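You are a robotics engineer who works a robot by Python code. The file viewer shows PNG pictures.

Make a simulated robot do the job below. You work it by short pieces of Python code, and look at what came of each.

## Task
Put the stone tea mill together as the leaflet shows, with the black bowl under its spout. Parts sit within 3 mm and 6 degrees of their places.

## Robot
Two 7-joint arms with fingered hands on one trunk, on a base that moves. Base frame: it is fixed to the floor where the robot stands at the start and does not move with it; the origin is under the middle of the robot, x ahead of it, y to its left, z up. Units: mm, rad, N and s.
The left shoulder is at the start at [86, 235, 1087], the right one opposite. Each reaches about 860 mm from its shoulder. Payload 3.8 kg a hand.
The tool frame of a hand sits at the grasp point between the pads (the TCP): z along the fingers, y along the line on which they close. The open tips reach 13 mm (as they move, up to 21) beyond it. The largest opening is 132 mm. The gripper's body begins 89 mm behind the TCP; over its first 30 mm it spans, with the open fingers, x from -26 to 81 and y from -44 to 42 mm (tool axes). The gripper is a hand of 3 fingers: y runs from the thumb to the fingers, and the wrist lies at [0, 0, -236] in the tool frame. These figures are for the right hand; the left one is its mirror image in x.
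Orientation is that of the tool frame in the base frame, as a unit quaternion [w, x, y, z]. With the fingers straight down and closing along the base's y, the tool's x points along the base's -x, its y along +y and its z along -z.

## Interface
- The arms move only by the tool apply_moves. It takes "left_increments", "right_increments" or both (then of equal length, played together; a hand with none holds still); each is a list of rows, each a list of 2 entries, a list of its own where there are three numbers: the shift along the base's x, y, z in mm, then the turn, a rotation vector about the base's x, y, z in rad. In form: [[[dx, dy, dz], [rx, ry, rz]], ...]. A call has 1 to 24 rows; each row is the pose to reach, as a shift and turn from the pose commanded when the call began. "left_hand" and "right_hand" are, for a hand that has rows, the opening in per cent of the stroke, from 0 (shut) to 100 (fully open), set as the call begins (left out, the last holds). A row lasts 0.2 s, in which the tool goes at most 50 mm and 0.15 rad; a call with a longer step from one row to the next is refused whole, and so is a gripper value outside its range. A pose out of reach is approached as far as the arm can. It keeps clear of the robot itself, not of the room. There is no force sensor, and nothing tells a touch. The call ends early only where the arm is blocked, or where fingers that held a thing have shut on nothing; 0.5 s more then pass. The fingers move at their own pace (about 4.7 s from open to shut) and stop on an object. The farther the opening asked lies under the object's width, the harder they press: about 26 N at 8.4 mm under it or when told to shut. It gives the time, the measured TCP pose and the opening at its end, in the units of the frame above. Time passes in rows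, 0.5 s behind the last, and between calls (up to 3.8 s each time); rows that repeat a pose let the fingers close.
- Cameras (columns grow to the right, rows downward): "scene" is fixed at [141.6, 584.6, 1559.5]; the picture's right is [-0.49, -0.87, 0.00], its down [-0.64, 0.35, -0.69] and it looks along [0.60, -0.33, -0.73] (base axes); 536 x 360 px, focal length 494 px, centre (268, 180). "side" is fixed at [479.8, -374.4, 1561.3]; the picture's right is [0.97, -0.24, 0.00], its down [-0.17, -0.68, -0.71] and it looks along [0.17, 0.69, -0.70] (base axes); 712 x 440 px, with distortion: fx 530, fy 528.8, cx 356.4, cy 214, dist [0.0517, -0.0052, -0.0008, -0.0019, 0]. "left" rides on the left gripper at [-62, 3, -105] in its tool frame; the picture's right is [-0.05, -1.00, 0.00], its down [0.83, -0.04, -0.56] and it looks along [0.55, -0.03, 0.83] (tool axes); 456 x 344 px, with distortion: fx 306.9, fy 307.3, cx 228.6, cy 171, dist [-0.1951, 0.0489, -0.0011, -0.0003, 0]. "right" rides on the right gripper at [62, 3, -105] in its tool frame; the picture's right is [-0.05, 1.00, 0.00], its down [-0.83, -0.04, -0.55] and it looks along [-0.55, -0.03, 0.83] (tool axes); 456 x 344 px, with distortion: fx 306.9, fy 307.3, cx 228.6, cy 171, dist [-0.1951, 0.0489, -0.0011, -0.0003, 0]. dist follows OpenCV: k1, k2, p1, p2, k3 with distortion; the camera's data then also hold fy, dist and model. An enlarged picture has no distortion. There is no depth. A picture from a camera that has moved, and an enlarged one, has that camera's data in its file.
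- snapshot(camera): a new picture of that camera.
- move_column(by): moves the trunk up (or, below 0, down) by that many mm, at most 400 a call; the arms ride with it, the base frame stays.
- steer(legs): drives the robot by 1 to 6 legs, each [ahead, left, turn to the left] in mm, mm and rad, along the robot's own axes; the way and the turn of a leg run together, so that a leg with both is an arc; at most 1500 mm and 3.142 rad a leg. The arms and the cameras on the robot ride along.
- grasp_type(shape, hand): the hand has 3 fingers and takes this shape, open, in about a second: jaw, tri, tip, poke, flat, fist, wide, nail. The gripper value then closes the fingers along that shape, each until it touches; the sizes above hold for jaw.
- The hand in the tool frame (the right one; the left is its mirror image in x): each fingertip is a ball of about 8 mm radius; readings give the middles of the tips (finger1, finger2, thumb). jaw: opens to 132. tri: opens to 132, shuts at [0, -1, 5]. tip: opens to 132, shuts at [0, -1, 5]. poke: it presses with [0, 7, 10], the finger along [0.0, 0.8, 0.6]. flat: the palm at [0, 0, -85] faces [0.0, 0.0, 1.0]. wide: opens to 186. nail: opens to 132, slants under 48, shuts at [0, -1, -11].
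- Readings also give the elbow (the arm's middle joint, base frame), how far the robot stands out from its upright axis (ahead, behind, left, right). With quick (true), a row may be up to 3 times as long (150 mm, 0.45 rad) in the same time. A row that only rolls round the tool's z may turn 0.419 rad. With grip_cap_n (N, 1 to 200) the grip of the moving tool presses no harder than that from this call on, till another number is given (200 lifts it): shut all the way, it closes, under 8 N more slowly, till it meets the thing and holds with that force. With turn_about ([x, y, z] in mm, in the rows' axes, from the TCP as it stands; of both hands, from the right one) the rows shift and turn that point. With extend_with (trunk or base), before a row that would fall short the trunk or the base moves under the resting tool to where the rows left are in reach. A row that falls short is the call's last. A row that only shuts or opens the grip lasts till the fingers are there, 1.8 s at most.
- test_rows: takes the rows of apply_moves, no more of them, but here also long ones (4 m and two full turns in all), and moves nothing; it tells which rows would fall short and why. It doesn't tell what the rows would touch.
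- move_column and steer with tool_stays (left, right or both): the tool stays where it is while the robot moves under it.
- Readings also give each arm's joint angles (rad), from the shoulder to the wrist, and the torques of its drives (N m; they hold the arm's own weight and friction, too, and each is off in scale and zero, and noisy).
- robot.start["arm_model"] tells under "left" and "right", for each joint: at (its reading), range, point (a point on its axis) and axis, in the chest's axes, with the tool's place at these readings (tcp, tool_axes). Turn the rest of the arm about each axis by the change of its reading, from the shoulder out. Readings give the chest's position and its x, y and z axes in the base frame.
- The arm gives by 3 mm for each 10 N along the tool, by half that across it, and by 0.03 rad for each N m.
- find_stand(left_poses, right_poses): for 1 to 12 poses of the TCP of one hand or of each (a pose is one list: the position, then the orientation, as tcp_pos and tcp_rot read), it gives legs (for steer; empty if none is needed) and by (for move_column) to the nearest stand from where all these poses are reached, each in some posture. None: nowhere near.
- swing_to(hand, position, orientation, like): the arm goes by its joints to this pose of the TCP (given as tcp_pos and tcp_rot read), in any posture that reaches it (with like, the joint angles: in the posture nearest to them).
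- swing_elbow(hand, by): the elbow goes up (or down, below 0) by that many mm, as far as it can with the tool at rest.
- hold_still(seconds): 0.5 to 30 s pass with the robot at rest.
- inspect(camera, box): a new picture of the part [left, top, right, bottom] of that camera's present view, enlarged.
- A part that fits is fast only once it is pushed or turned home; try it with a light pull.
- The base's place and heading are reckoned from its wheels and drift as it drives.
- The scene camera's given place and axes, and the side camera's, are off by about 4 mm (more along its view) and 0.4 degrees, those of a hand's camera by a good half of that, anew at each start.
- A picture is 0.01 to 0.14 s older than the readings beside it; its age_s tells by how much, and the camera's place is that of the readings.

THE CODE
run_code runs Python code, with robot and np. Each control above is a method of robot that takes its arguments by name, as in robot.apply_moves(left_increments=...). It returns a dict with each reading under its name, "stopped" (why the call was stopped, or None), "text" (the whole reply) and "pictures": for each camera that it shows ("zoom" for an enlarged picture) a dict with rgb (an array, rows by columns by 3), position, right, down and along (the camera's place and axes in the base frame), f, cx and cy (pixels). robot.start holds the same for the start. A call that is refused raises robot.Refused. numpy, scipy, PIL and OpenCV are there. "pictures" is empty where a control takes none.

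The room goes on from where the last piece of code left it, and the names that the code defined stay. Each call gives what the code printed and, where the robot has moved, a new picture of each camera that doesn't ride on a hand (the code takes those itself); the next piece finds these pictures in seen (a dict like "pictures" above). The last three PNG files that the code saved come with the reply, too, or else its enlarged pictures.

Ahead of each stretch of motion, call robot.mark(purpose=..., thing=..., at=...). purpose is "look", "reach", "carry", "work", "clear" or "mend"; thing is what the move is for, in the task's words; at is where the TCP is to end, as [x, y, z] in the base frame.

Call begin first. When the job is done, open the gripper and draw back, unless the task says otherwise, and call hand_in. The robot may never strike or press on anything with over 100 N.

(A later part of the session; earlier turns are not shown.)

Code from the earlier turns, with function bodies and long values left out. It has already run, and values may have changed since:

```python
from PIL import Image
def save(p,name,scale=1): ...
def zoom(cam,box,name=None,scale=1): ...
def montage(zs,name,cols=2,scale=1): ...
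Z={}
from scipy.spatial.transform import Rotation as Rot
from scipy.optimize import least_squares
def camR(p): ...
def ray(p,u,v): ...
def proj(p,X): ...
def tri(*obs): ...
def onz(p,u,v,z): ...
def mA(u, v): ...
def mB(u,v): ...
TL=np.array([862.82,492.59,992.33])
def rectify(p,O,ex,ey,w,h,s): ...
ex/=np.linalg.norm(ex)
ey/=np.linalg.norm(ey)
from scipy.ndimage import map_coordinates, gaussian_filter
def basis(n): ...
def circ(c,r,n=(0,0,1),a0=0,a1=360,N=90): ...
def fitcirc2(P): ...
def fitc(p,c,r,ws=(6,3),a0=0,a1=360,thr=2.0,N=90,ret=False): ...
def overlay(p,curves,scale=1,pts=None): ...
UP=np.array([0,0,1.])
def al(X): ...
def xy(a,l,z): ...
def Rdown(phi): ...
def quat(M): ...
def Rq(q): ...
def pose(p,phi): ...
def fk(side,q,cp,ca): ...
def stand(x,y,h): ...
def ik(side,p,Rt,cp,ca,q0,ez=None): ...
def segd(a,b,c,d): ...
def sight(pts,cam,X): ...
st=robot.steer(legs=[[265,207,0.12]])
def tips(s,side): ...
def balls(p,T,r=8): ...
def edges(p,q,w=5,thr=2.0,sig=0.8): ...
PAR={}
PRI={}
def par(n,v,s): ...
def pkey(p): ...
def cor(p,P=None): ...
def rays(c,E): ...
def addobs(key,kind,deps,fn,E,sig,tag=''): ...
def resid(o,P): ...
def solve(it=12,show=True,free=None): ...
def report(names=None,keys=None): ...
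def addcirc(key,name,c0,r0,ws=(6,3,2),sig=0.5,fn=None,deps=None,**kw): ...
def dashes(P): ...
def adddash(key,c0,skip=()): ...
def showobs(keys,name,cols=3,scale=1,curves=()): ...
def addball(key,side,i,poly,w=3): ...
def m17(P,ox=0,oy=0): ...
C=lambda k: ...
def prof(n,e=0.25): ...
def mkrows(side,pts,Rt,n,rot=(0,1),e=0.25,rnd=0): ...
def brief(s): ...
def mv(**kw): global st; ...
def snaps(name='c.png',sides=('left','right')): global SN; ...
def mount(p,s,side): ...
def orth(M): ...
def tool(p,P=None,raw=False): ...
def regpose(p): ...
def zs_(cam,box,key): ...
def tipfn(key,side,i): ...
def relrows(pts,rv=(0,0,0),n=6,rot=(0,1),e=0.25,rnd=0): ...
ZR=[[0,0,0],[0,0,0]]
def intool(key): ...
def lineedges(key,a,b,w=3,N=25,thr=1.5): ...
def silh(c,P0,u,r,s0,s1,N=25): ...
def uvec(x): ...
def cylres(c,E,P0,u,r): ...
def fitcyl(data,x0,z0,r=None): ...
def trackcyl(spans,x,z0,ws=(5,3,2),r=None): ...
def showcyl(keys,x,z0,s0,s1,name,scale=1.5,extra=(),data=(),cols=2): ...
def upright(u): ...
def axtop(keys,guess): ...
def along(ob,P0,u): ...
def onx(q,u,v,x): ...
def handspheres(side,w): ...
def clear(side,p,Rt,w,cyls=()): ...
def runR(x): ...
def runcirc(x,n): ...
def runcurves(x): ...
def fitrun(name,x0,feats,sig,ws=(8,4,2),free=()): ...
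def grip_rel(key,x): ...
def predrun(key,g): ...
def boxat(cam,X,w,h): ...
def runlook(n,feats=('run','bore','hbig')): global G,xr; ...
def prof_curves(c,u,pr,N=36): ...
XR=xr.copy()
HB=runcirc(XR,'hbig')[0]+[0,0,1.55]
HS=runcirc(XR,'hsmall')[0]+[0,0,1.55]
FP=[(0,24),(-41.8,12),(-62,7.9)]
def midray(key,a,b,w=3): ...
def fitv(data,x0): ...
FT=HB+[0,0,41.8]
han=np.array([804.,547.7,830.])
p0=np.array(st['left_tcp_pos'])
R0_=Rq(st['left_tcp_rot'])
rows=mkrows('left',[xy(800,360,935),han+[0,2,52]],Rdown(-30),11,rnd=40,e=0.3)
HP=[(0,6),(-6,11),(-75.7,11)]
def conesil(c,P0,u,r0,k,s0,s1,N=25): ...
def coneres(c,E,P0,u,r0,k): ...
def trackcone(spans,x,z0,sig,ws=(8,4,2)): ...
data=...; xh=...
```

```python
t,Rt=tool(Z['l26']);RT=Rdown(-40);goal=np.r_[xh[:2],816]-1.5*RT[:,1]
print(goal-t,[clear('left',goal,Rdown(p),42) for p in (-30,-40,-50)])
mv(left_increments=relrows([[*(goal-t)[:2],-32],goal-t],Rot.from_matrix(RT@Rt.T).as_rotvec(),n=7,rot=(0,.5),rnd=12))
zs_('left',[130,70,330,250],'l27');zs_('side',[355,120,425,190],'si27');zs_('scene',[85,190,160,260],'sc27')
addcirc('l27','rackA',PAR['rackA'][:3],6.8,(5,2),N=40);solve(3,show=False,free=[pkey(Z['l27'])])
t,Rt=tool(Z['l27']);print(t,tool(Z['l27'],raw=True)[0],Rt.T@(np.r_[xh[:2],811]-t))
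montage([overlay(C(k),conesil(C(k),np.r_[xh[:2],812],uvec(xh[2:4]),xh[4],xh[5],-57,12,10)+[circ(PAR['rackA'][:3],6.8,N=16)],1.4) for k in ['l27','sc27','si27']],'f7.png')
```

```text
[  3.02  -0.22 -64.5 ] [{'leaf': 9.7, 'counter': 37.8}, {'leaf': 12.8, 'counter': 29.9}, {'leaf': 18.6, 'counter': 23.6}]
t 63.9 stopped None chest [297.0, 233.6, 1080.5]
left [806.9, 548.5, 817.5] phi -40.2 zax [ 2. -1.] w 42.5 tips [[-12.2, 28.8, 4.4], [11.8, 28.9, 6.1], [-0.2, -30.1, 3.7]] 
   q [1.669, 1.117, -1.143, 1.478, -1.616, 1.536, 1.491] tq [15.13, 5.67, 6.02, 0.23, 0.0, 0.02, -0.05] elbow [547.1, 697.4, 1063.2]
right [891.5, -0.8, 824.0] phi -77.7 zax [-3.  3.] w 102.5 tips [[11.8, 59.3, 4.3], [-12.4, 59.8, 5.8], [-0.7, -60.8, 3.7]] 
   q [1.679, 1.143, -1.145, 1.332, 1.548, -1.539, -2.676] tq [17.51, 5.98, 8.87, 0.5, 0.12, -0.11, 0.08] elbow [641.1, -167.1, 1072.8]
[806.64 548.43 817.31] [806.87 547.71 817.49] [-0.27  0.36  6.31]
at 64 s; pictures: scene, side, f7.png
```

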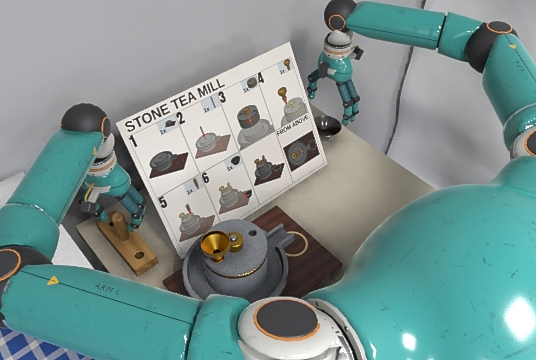

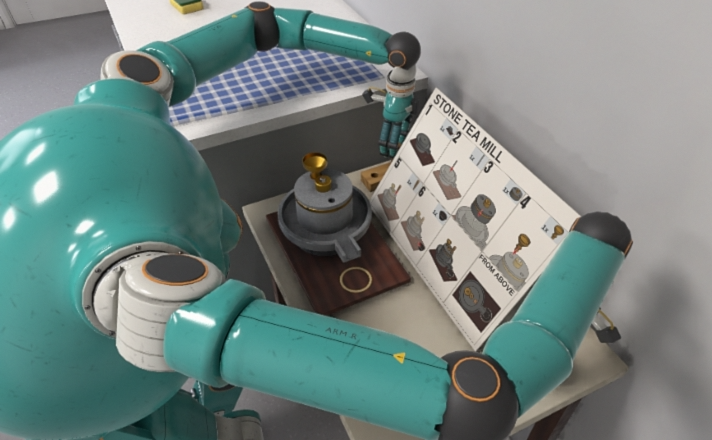

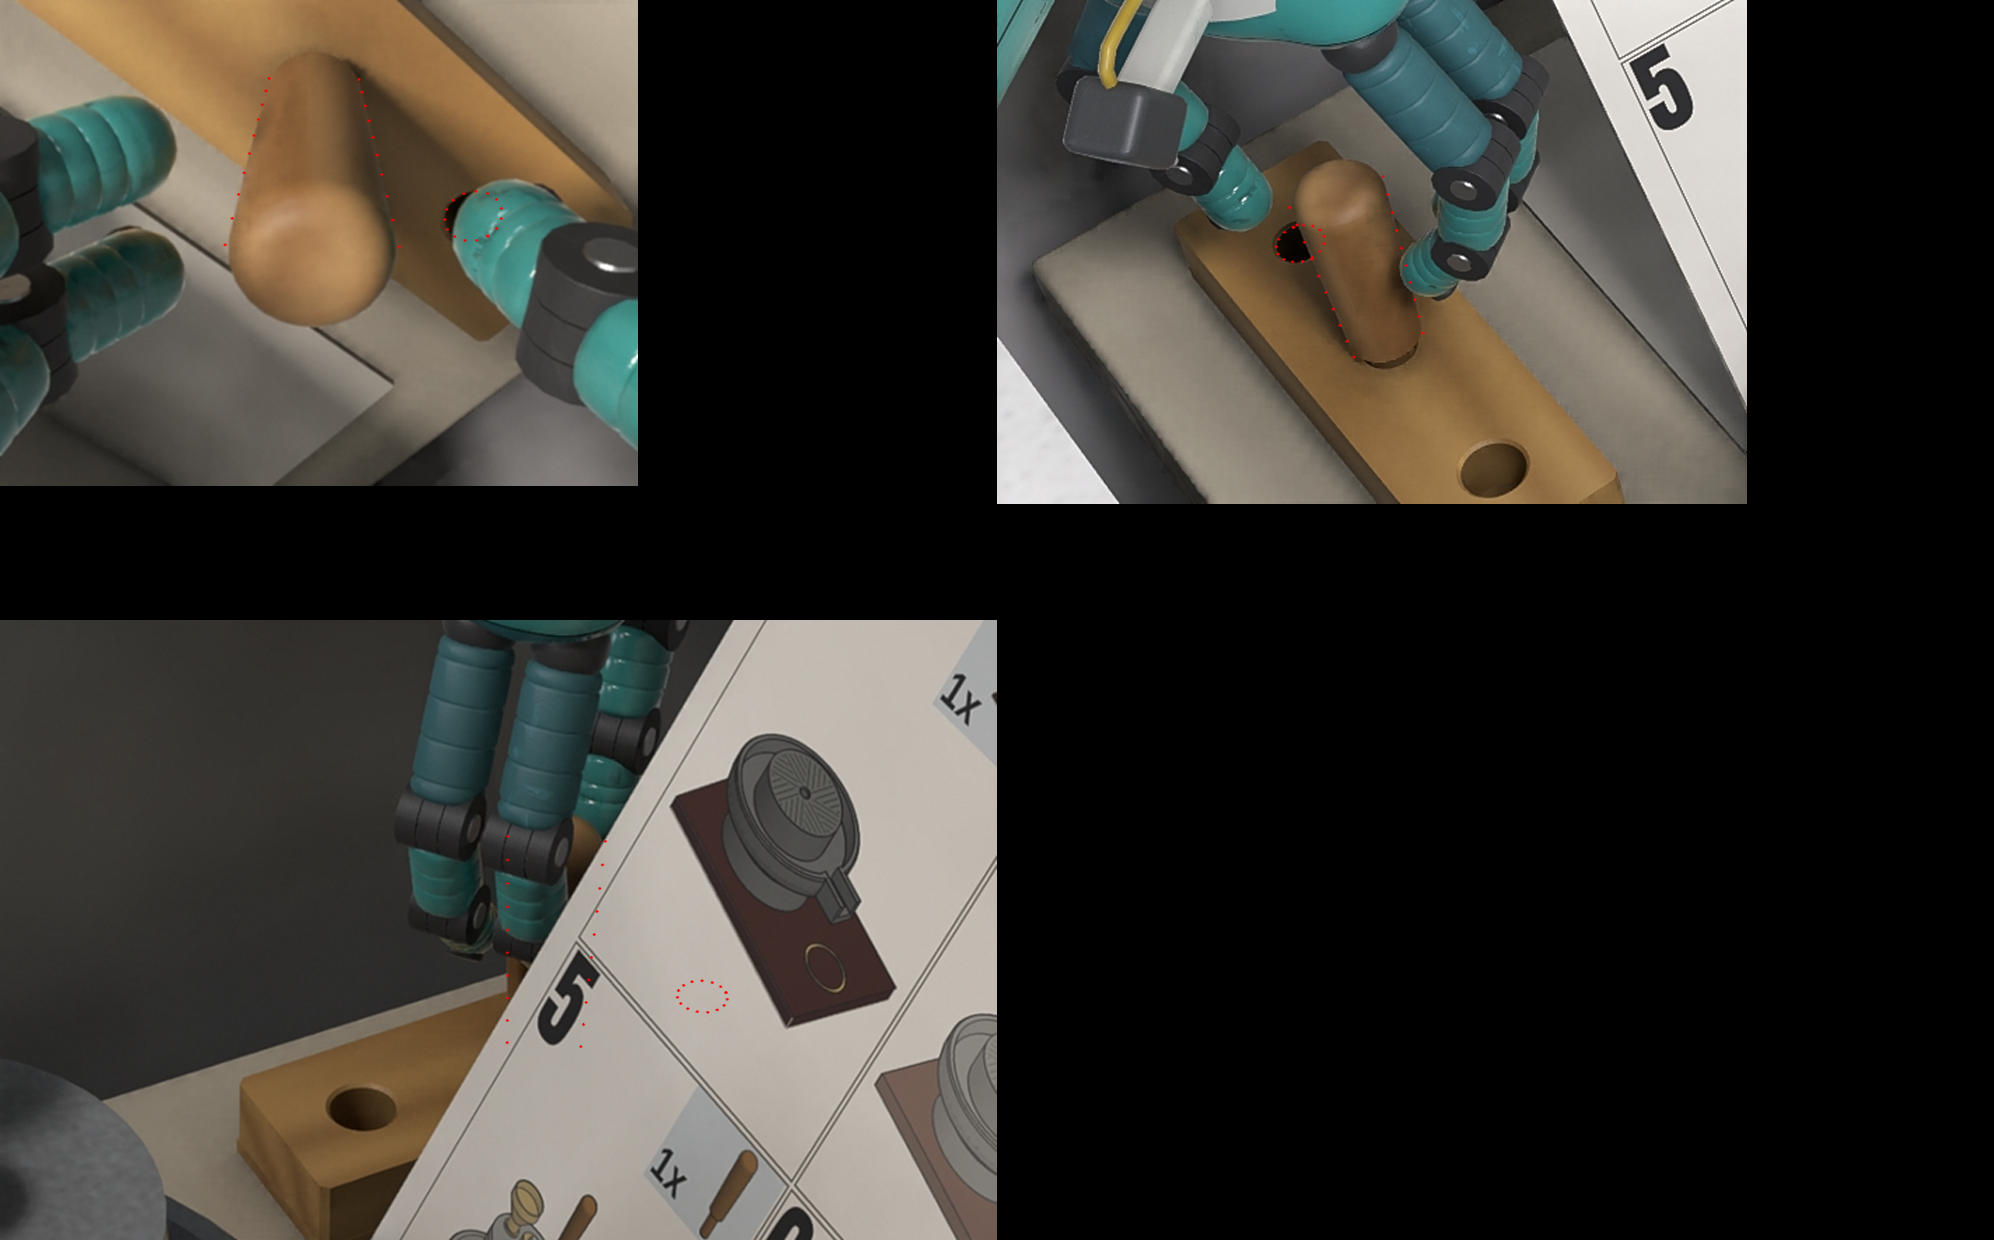

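```python
sh=[float(v) for v in Rt@np.array([-0.2,-1.1,1.0])]
mv(left_increments=[[sh,[0,0,0]]]*6,left_hand=0,grip_cap_n=9)
zs_('left',[130,70,330,250],'l28');zs_('scene',[85,190,160,260],'sc28')
montage([overlay(C(k),conesil(C(k),np.r_[xh[:2],812],uvec(xh[2:4]),xh[4],xh[5],-57,12,10),1.6) for k in ['l28','sc28']],'f8.png')
```

```text
t 65.5 stopped None chest [297.1, 233.6, 1080.5]
left [806.4, 551.2, 817.0] phi -40.2 zax [ 2. -1.] w 16.6 tips [[-11.6, 19.7, 5.1], [12.1, 12.7, 4.9], [-1.3, -15.6, 3.5]] 
   q [1.665, 1.121, -1.143, 1.477, -1.618, 1.532, 1.487] tq [15.02, 5.99, 5.92, 0.34, 0.0, 0.03, -0.04] elbow [548.2, 700.3, 1068.6]
right [891.5, -0.8, 823.8] phi -77.7 zax [-3.  3.] w 102.5 tips [[11.8, 59.3, 4.3], [-12.4, 59.8, 5.8], [-0.7, -60.8, 3.7]] 
   q [1.679, 1.143, -1.145, 1.332, 1.548, -1.539, -2.676] tq [17.78, 6.29, 8.68, 0.5, 0.11, -0.12, 0.1] elbow [643.1, -168.5, 1069.6]
at 66 s; pictures: scene, side, f8.png
```

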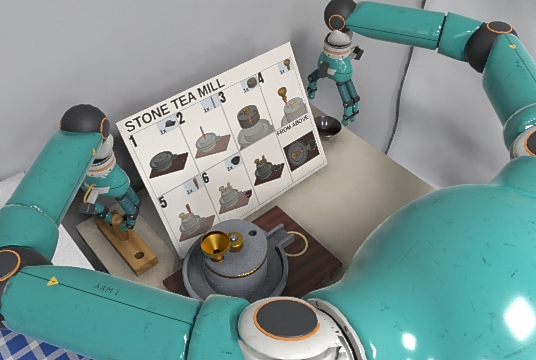

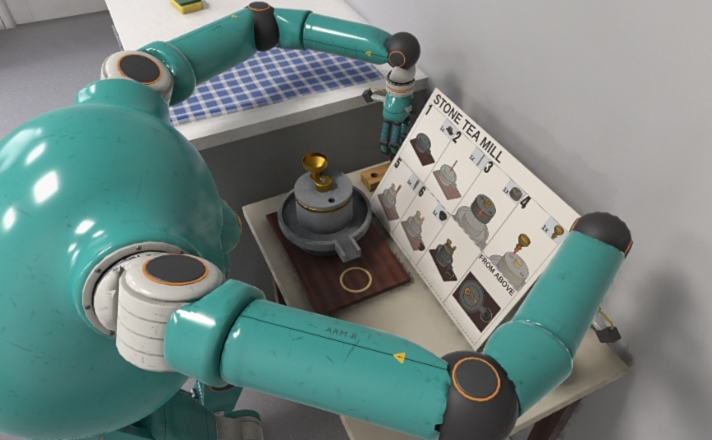

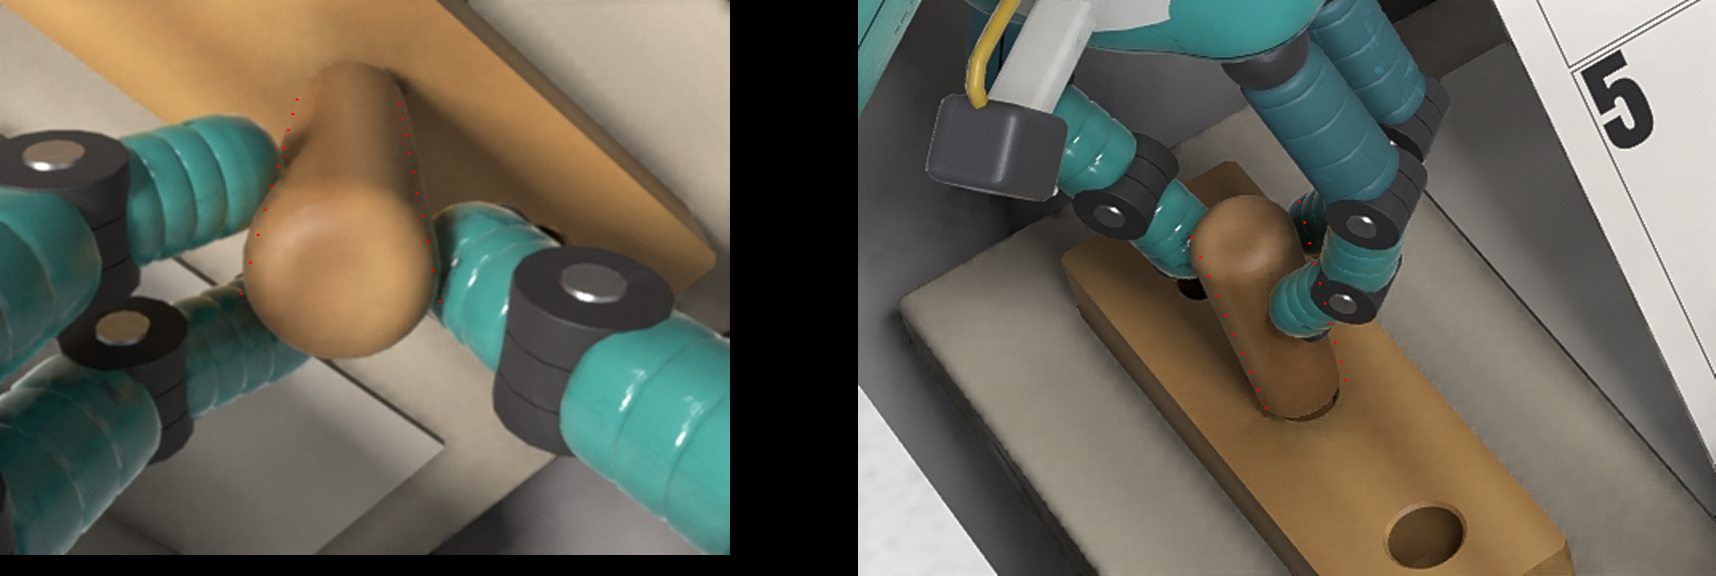

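```python
robot.mark(purpose='carry',thing='wooden handle',at=[float(HS[0]),float(HS[1]),934.])
mv(left_increments=relrows([[0,0,13]],n=3))
zs_('left',[130,70,330,250],'l29');zs_('scene',[85,190,160,260],'sc29')
montage([overlay(C(k),[],1.6) for k in ['l28','l29','sc29']],'f9.png')
```

```text
t 66.4 stopped None chest [297.1, 233.6, 1080.5]
left [808.0, 550.6, 829.2] phi -40.2 zax [ 2. -1.] w 16.3 tips [[-11.6, 19.7, 5.1], [12.1, 12.7, 4.2], [0.4, -14.8, 4.0]] 
   q [1.682, 1.126, -1.134, 1.478, -1.606, 1.557, 1.487] tq [15.71, 6.03, 5.77, 0.24, 0.07, 0.06, -0.06] elbow [547.6, 696.4, 1071.1]
right [891.5, -0.8, 823.9] phi -77.7 zax [-3.  3.] w 102.5 tips [[11.8, 59.3, 4.3], [-12.4, 59.8, 5.8], [-0.7, -60.8, 3.7]] 
   q [1.679, 1.143, -1.145, 1.332, 1.548, -1.539, -2.676] tq [17.18, 5.81, 8.51, 0.66, 0.12, -0.07, 0.08] elbow [644.4, -166.6, 1069.9]
at 66 s; pictures: scene, side, f9.png
```

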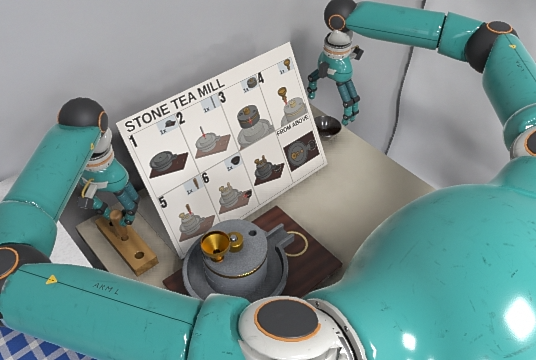

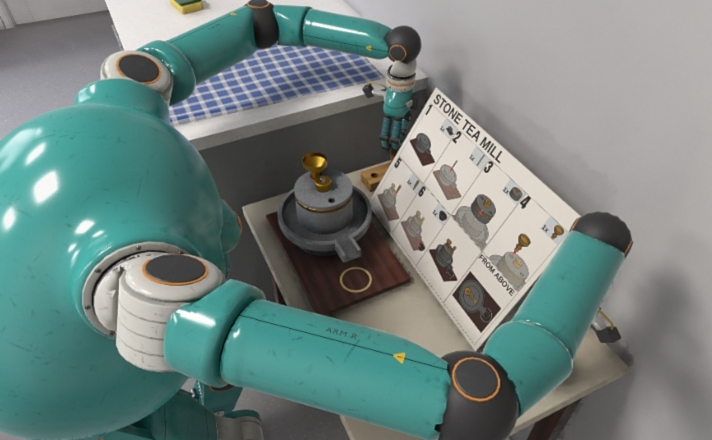

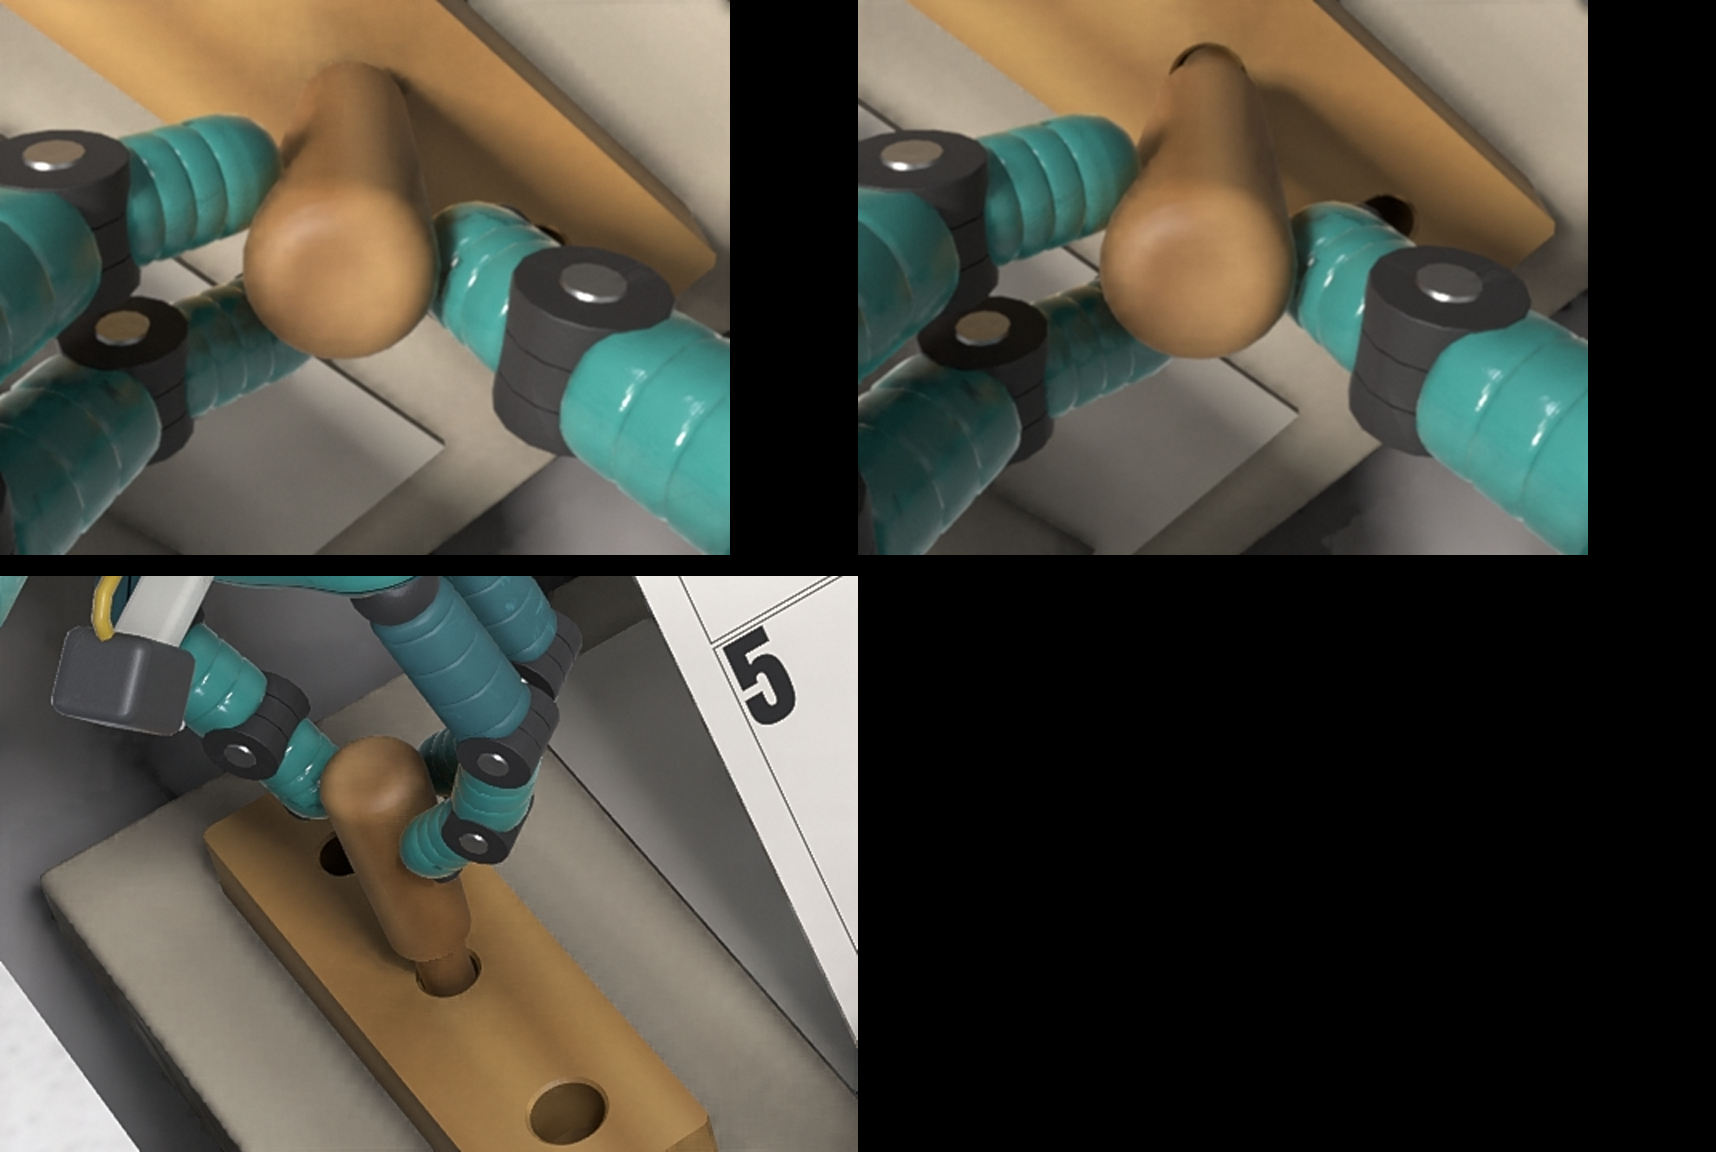

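```python
t,Rt=tool(Z['l29']);goal=HS+[0,0,96]
W=[t+[0,0,45],xy(840,345,945),xy(745,250,978),goal]
rows=relrows([w-t for w in W],n=16,rnd=22,e=0.3)
print(np.array([al(t+r[0]) for r in rows]));print([min(clear('left',t+r[0],Rt,22,{'fun':(FT,24,913)}).values()) for r in rows])
mv(left_increments=rows)
zs_('left',[110,0,350,230],'l30');zs_('side',boxat('side',HS+[0,0,35],75,70),'si30');zs_('scene',boxat('scene',HS+[0,0,45],70,70),'sc30')
montage([overlay(C(k),[circ(HS,8,N=24)],1.8) for k in ['l30','sc30']],'g1.png');montage([overlay(C('si30'),[circ(HS,8,N=24)],2)],'g2.png',1)
```

```text
[[904.93 370.38 835.19]
 [904.93 370.38 847.46]
 [903.21 369.71 865.19]
 [893.76 366.01 885.71]
 [874.71 358.57 907.1 ]
 [855.27 350.97 928.33]
 [835.51 339.2  944.97]
 [815.18 320.18 953.62]
 [794.74 299.74 960.72]
 [774.3  279.3  967.82]
 [753.59 259.23 974.44]
 [729.63 243.37 975.46]
 [707.42 233.28 972.23]
 [690.7  225.84 969.66]
 [679.6  220.89 967.95]
 [674.1  218.45 967.11]]
[17.0, 18.4, 20.9, 23.5, 30.9, 47.7, 64.4, 74.5, 77.2, 66.8, 64.2, 62.1, 60.6, 59.6, 58.4, 58.3]
t 70.1 stopped None chest [295.3, 233.4, 1082.4]
left [613.7, 354.0, 968.6] phi -40.2 zax [ 3. -3.] w 16.3 tips [[-11.6, 19.7, 5.1], [11.9, 11.8, 3.7], [0.4, -14.8, 4.0]] 
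   q [2.021, 1.005, -1.044, 2.183, -1.265, 1.724, 2.433] tq [12.68, 3.07, 5.39, -1.82, 0.09, 0.01, 0.01] elbow [582.5, 645.4, 1148.2]
right [891.5, -0.7, 823.9] phi -77.7 zax [-3.  3.] w 102.5 tips [[11.8, 59.3, 4.3], [-12.4, 59.8, 5.8], [-0.7, -60.8, 3.7]] 
   q [1.676, 1.14, -1.147, 1.33, 1.548, -1.538, -2.677] tq [17.82, 6.41, 8.54, 0.5, 0.16, -0.09, 0.06] elbow [640.8, -166.2, 1070.2]
at 70 s; pictures: scene, side, g1.png, g2.png
```

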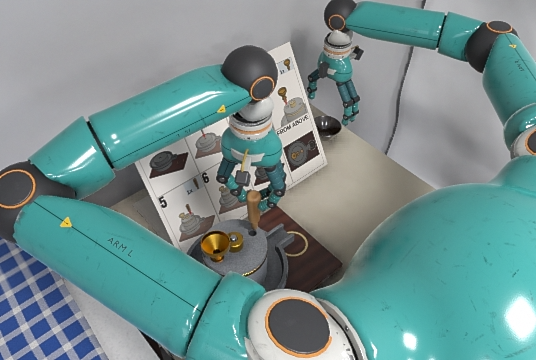

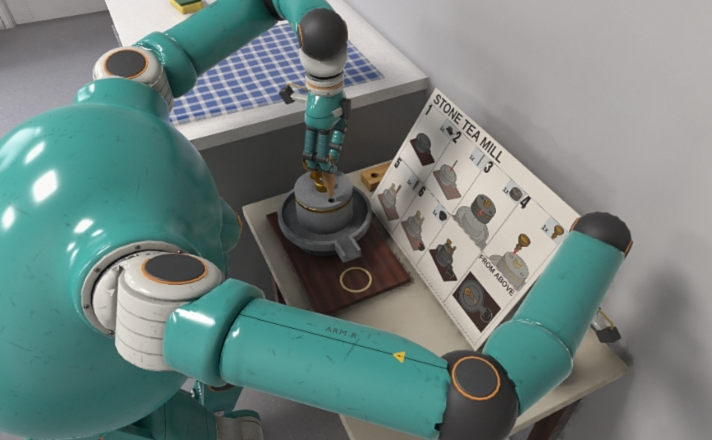

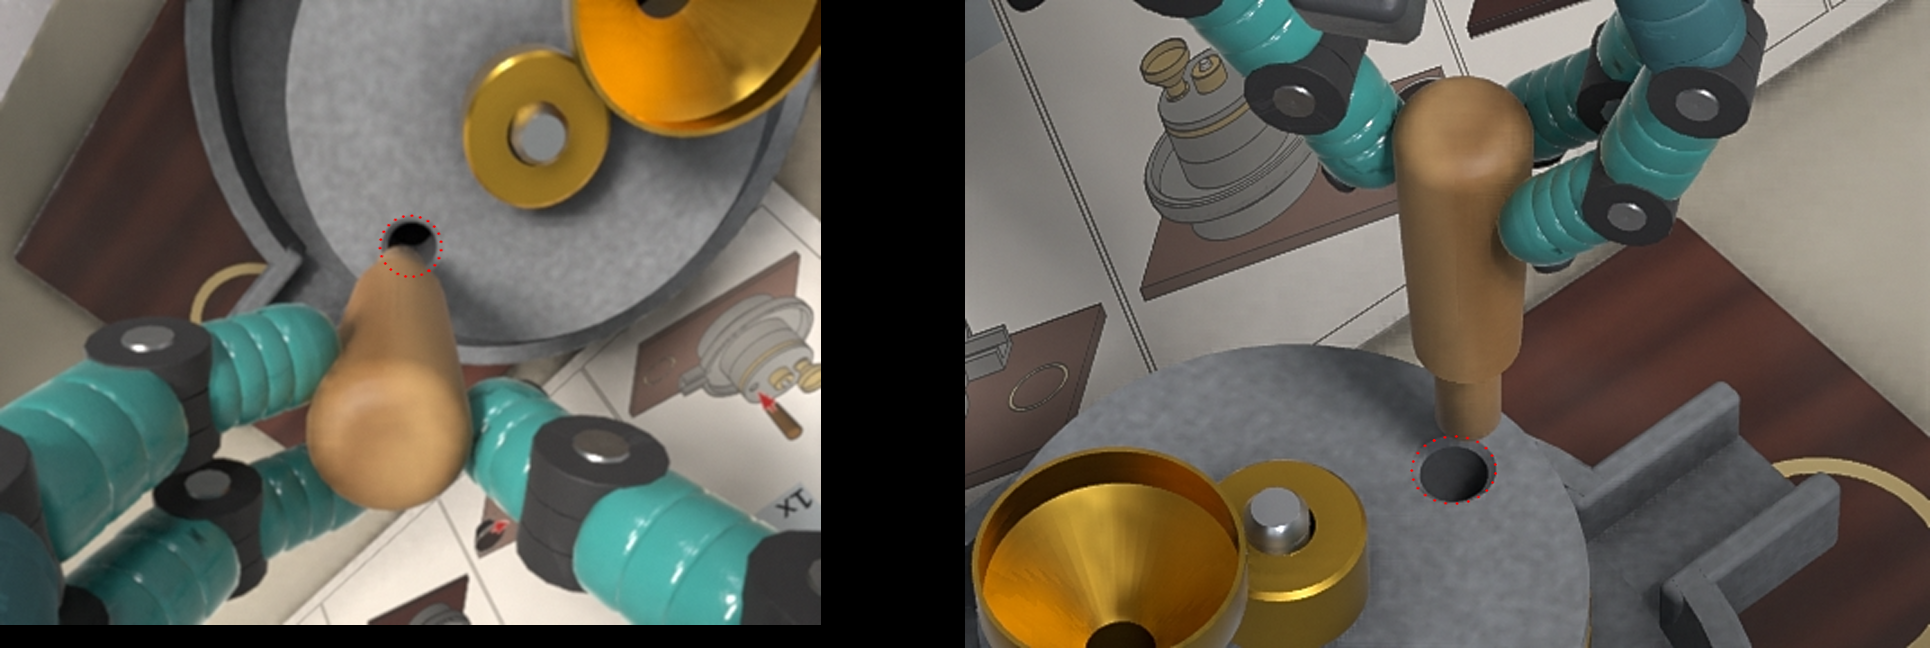

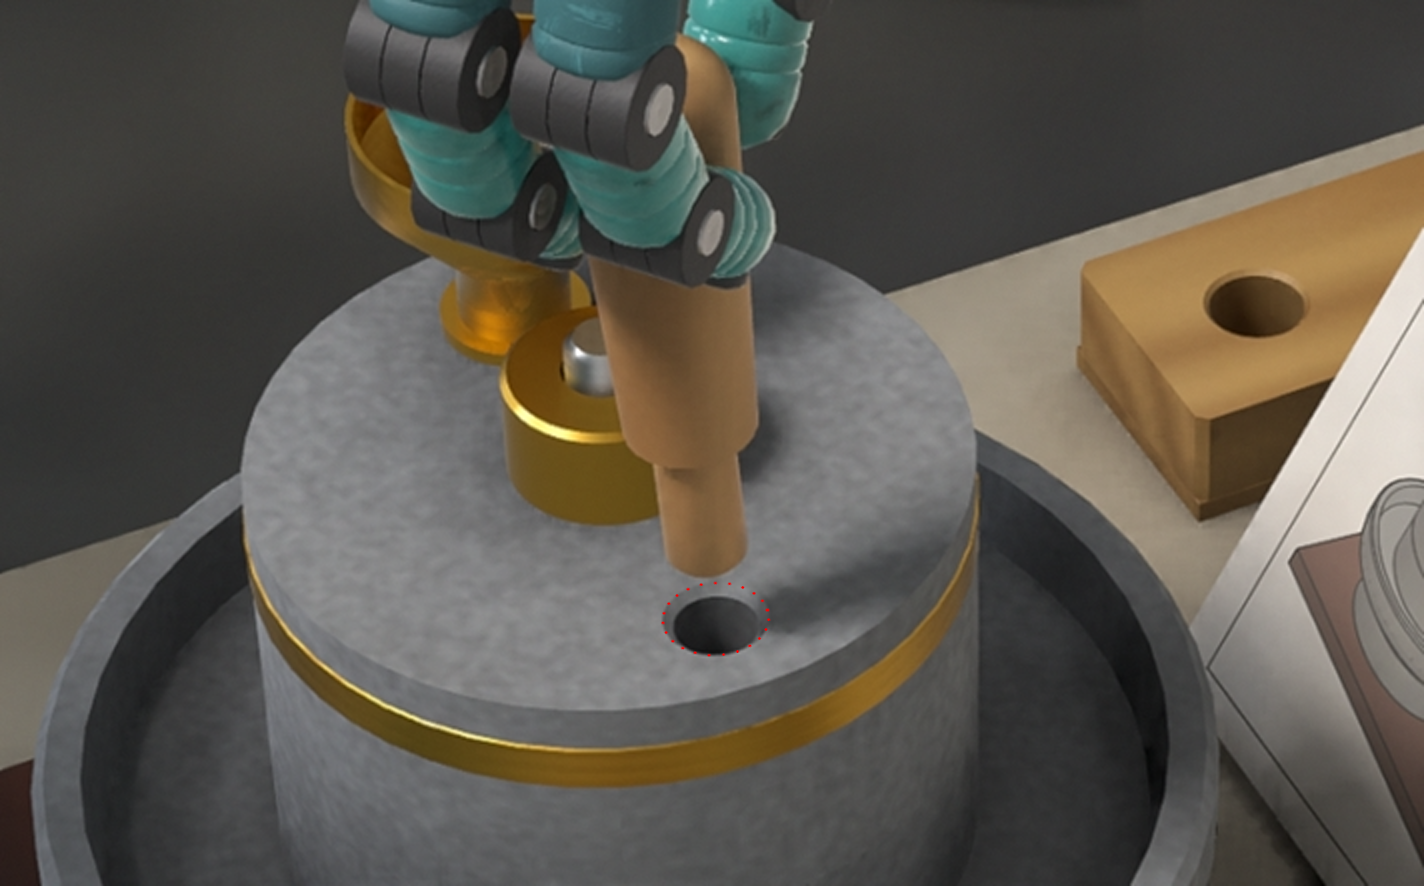

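```python
S_=lambda u,v:((u-965)/1.8,v/1.8)
ten=[('si30',lineedges('si30',(655/2,485/2),(663/2,540/2),2,15)),('si30',lineedges('si30',(739/2,470/2),(746/2,535/2),2,15)),('sc30',lineedges('sc30',S_(1435,385),S_(1436,410),2,12)),('sc30',lineedges('sc30',S_(1501,382),S_(1501,408),2,12))]
body=[('si30',lineedges('si30',(594/2,280/2),(619/2,415/2),2)),('si30',lineedges('si30',(750/2,300/2),(758/2,405/2),2)),('si30',lineedges('si30',(736/2,100/2),(741/2,160/2),2,10)),('sc30',lineedges('sc30',S_(1397,165),S_(1413,335),2)),('sc30',lineedges('sc30',S_(1526,275),S_(1523,335),2,12)),('sc30',lineedges('sc30',S_(1533,145),S_(1532,172),2,8))]
def fithan(ten,body,x0,z0):
    cs={k:C(k) for k,_ in ten+body}
    def f(x):
        P0=np.r_[x[:2],z0];u=uvec(x[2:4])
        return np.concatenate([cylres(cs[k],E,P0,u,x[4]) for k,E in ten if len(E)]+[coneres(cs[k],E,P0,u,x[5],x[6]) for k,E in body if len(E)])
    s=least_squares(f,x0,loss='soft_l1',f_scale=0.1,x_scale=[1,1,.02,.02,1,1,.02]);print(np.round(s.x,4).tolist(),np.median(np.abs(s.fun)));return s.x
xh2=fithan(ten,body,[614,351,-.04,.02,6,9,.04],884)
P0=np.r_[xh2[:2],884];u=uvec(xh2[2:4])
def endpt(key,uv,r):
    c=C(key);ss=np.arange(-15,45,.05);return ss[np.argmin([abs(proj(c,circ(P0+s*u,r,u,N=60))[:,1].max()-uv[1]) for s in ss])]
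print('end',endpt('si30',(0,577/2),4.5),endpt('sc30',(0,438/1.8),4.5),'shoulder',endpt('si30',(0,467/2),10),endpt('sc30',(0,383/1.8),10))
for k in ['si30','sc30']: print(fitc(C(k),HS-[0,0,1.55],6.53,(3,2),N=40),HS)
```

```text
[612.6985, 350.9598, -0.0545, 0.03, 6.149, 8.9463, 0.0394] 0.06513424253961331
end 2.450000000000248 2.7500000000002522 shoulder 28.950000000000628 28.85000000000062
(array([613.95, 353.89, 869.56]), np.float64(6.51), np.float64(0.04), 39) [613.95 353.83 871.11]
(array([613.98, 353.8 , 869.56]), np.float64(6.58), np.float64(0.03), 40) [613.95 353.83 871.11]
at 70 s; pictures: none, as the robot has not moved
```

```python
B=P0+2.6*u;t,Rt=tool(Z['l30']);sh=HS+[0,0,3.5]-B;print(sh)
mv(left_increments=relrows([sh],upright(u),n=3),turn_about=[float(v) for v in B-t])
def hanlook(n,zend,tenon=True):
    zs_('side',boxat('side',HS+[0,0,35],75,70),'si'+n);zs_('scene',boxat('scene',HS+[0,0,40],70,70),'sc'+n)
    x=np.r_[HS[:2],0,0,6.1,9.05,0.0394]
    for w in (7,4,2):
        P0=np.r_[x[:2],zend];u=uvec(x[2:4]);ten=[];body=[]
        for k in ('si'+n,'sc'+n):
            c=C(k)
            if tenon: ten+=[(k,edges(Z[k],proj(c,S),w,1.5)) for S in silh(c,P0,u,x[4],5,14,12)]
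            body+=[(k,edges(Z[k],proj(c,S),w,1.5)) for S in conesil(c,P0,u,x[5],x[6],29,52 if tenon else 88)]
        body.append((k,edges(Z[k],proj(c,conesil(c,P0,u,x[5],x[6],55,88)[1]),w,1.5)))
        x=fithan(ten,body,x,zend)
    montage([overlay(C(k),[circ(HS,8,N=24)],1.4,np.vstack([E for kk,E in ten+body if kk==k])) for k in ('si'+n,'sc'+n)],'g%s.png'%n)
    return x
xh3=hanlook('31',HS[2]+3.5);print(xh3[:2]-HS[:2])
```

```text
[  1.39   2.79 -11.99]
t 71.1 stopped None chest [295.3, 233.3, 1082.4]
left [618.7, 353.5, 955.3] phi -40.0 zax [-52.  27.] w 16.3 tips [[-11.6, 19.7, 5.1], [11.9, 11.8, 3.7], [0.4, -14.8, 4.0]] 
   q [2.004, 0.97, -1.075, 2.126, -1.265, 1.745, 2.403] tq [13.72, 2.89, 5.02, -1.47, 0.12, 0.12, -0.06] elbow [591.2, 637.5, 1138.5]
right [891.5, -0.9, 823.9] phi -77.7 zax [-3.  3.] w 102.5 tips [[11.8, 59.3, 4.3], [-12.4, 59.8, 5.8], [-0.7, -60.8, 3.7]] 
   q [1.676, 1.14, -1.147, 1.33, 1.548, -1.538, -2.677] tq [17.5, 6.1, 8.6, 0.3, 0.13, -0.11, 0.08] elbow [640.8, -166.2, 1070.2]
[613.6876, 353.4248, -0.0016, -0.0041, 6.1444, 8.9253, 0.0428] 0.0471775865085764
[613.7057, 353.4381, -0.0023, -0.0043, 6.1454, 8.9707, 0.0418] 0.03969692686837867
[613.7109, 353.4132, -0.0024, -0.0029, 6.1424, 9.0435, 0.0396] 0.04173449061941881
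[-0.24 -0.41]
at 71 s; pictures: scene, side, g31.png
```

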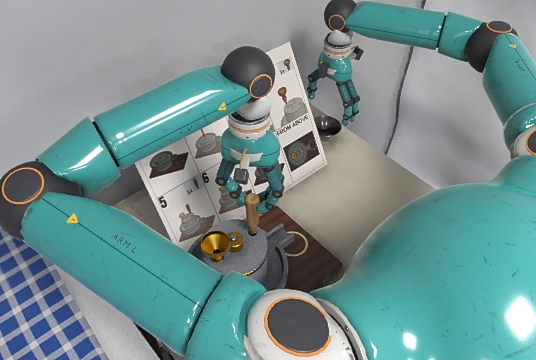

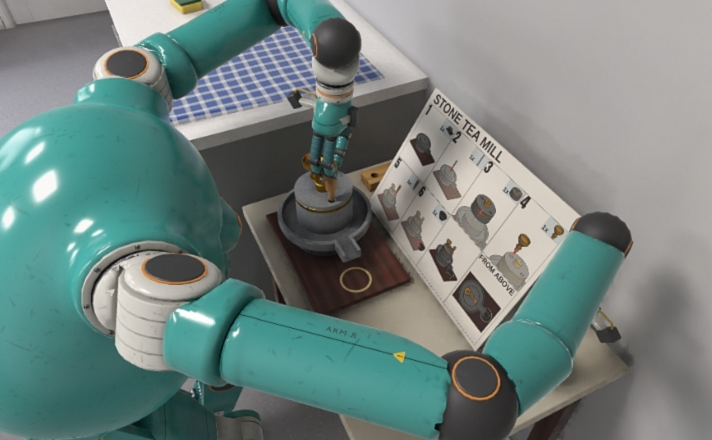

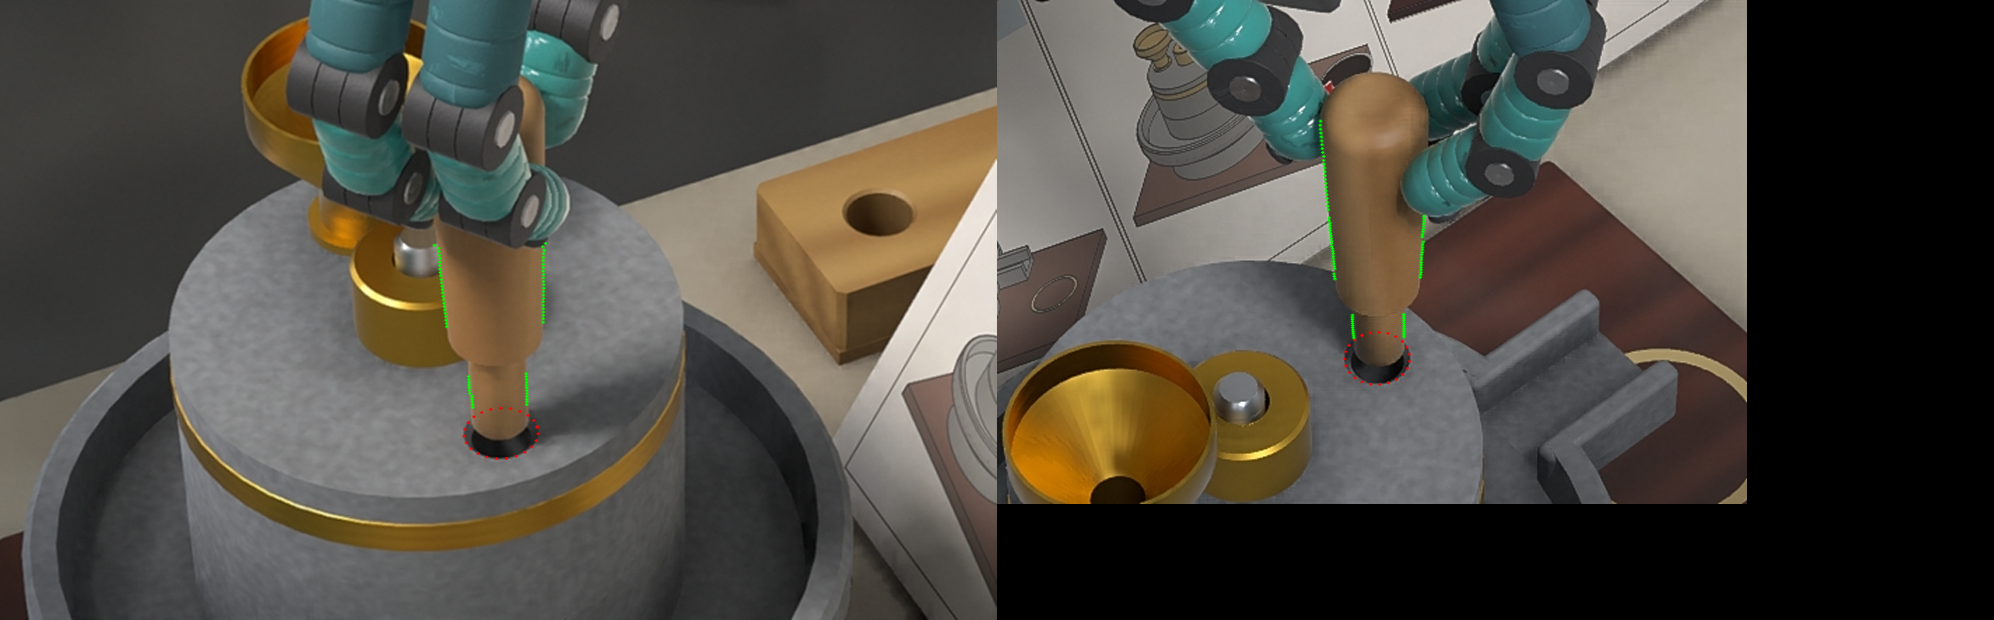

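```python
mv(left_increments=[[[0.3,0.5,z],[0,0,0]] for z in (-3,-7,-12,-18,-23,-28,-31.5)])
xh4=hanlook('32',HS[2]-26.3,False);print(xh4[:2]-HS[:2])
montage([overlay(C(k),[circ(HS,10,N=24)]+runcurves(XR)[:1],1.5) for k in ('si32','sc32')],'g32.png')
```

```text
t 72.9 stopped None chest [295.1, 233.3, 1082.5]
left [618.6, 354.1, 923.9] phi -40.2 zax [-50.  27.] w 16.1 tips [[-11.9, 18.1, 4.1], [11.9, 10.6, 5.2], [0.4, -14.8, 4.0]] 
   q [1.944, 0.963, -1.112, 2.157, -1.34, 1.705, 2.407] tq [12.64, 2.75, 4.17, -0.97, 0.03, 0.01, 0.03] elbow [590.1, 640.8, 1123.1]
right [891.4, -0.8, 823.9] phi -77.7 zax [-3.  3.] w 102.5 tips [[11.8, 59.3, 4.3], [-12.4, 59.8, 5.8], [-0.7, -60.8, 3.7]] 
   q [1.676, 1.14, -1.147, 1.33, 1.548, -1.538, -2.677] tq [17.47, 6.22, 8.41, 0.33, 0.1, -0.1, 0.11] elbow [640.8, -166.2, 1070.2]
[613.7753, 354.3255, -0.0029, -0.0045, 5.2248, 8.9745, 0.0371] 0.14924979836875174
[614.0016, 354.3092, -0.0092, -0.0036, 1.4491, 8.8842, 0.0391] 0.09060226585778253
[614.0026, 354.3222, -0.0091, -0.0041, 710.4048, 8.8896, 0.0391] 0.07039927659074507
[0.05 0.5 ]
at 73 s; pictures: scene, side
```

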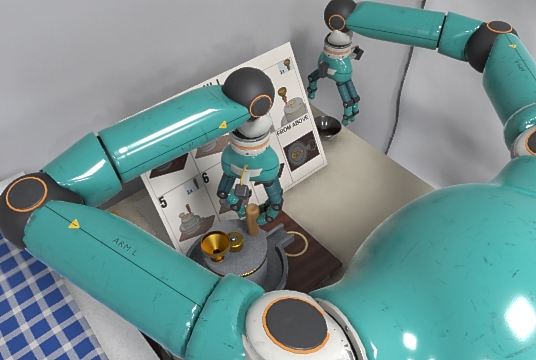

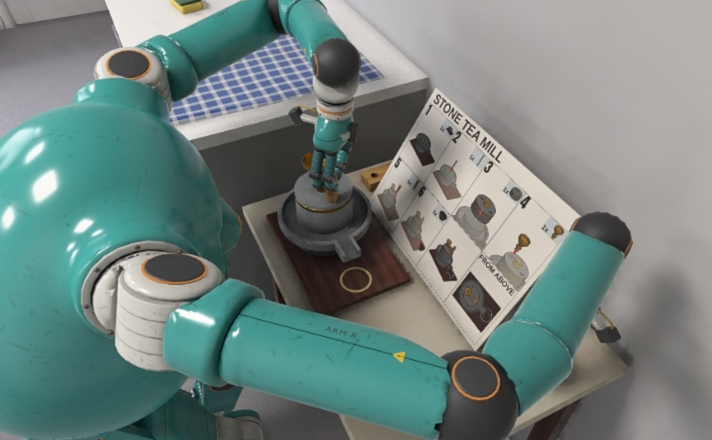

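View /workdir/runs/start0/g32.png

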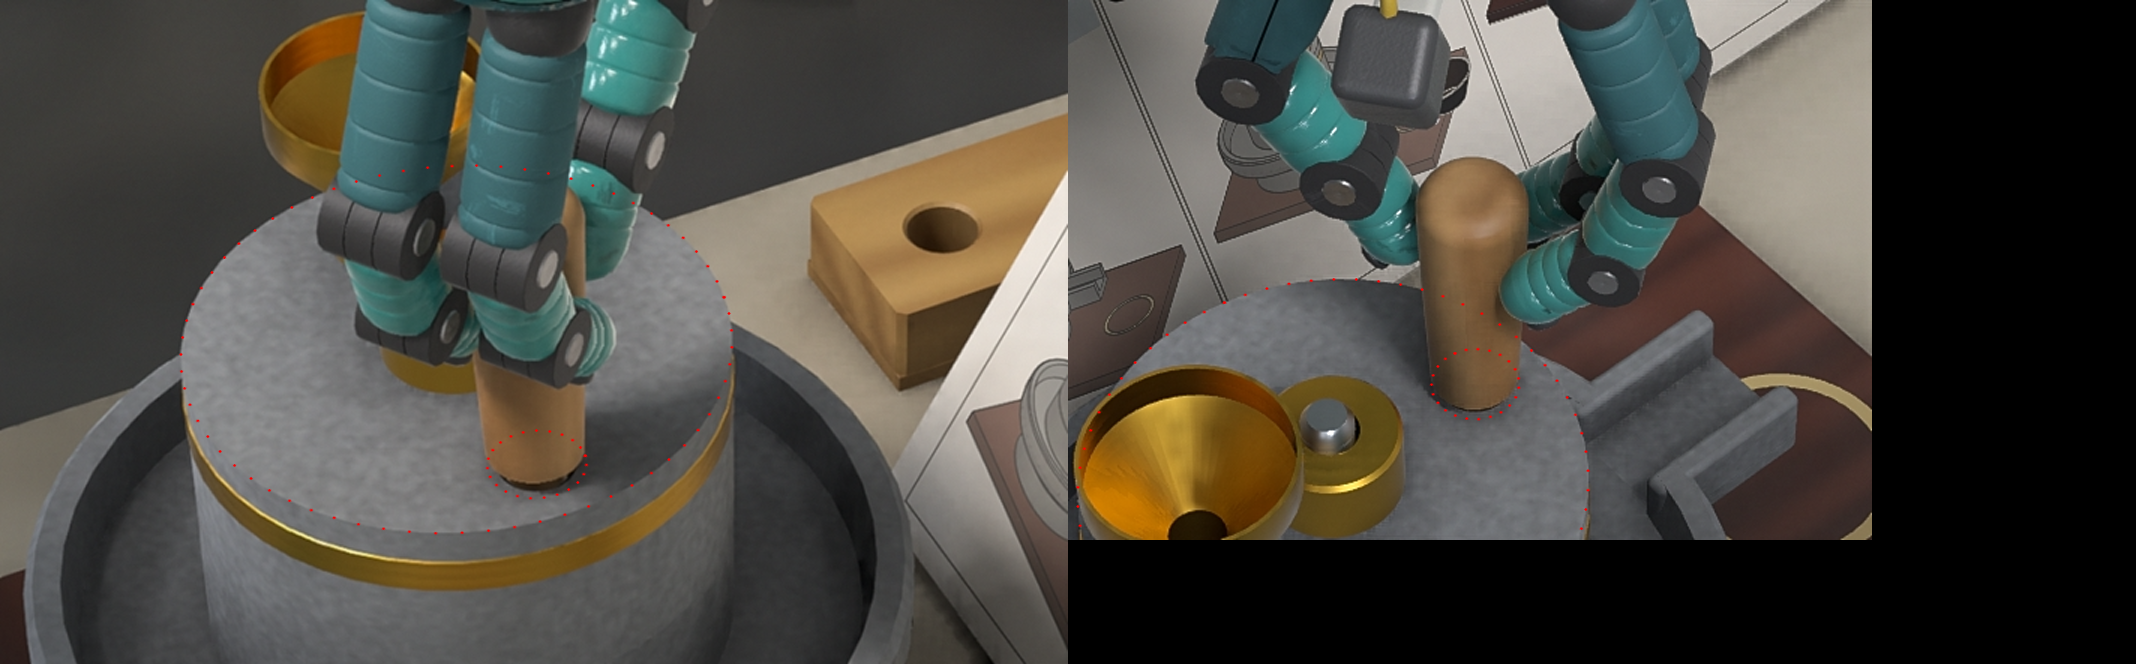

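```python
zs_('side',boxat('side',HS+[0,0,15],40,36),'si32b');zs_('scene',boxat('scene',HS+[0,0,25],50,50),'sc32b');zs_('left',[110,0,350,230],'l32')
def shoulder(key,xy_,z0,r=10,w=9):
    c=C(key);v=c['position'][:2]-xy_;a=np.degrees(np.arctan2(v[1],v[0]));zz=np.arange(z0-w,z0+w,.1);im=gaussian_filter(Z[key]['rgb'].astype(float),(.7,.7,0));val=[]
    for z in zz:
        q=proj(c,circ(np.r_[xy_,z],r,a0=a-45,a1=a+45,N=30));val.append(map_coordinates(im[...,0],[q[:,1],q[:,0]],order=1).mean())
    g=np.gradient(gaussian_filter(np.array(val),2));return zz[g.argmax()]
print('hover',[shoulder(k,xh3[:2]+26*xh3[2:4],HS[2]+30,w=5)-HS[2] for k in ('si31','sc31')])
print('now',[shoulder(k,xh4[:2]+29*xh4[2:4],HS[2]+3,w=5)-HS[2] for k in ('si32','sc32','si32b','sc32b')])
print('rack',shoulder('sc26',xh[:2]-55*xh[2:4],758,w=5)-754.4)
za=zoom('scene',[248,148,292,192]);zb=zoom('side',[425,235,465,288]);zc=zoom('scene',[178,170,208,200])
ims=[rectify(za,TL+ex*222+ey*185,ex,ey,70,65,10),rectify(zb,TL+ex*222+ey*185,ex,ey,70,65,10)]
Image.fromarray(np.hstack(ims)).save('h1.png')
montage([overlay(C(k),[],1.3) for k in ('si32b','sc32b','l30','l32')]+[overlay(cor({**zc,'cam':'scene'}),[],1.3)],'h2.png')
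```

```text
hover [np.float64(29.300000000000978), np.float64(29.600000000001046)]
now [np.float64(3.8000000000013188), np.float64(4.20000000000141), np.float64(3.8000000000013188), np.float64(4.100000000001387)]
rack 5.100000000001501
at 73 s; pictures: h1.png, h2.png
```

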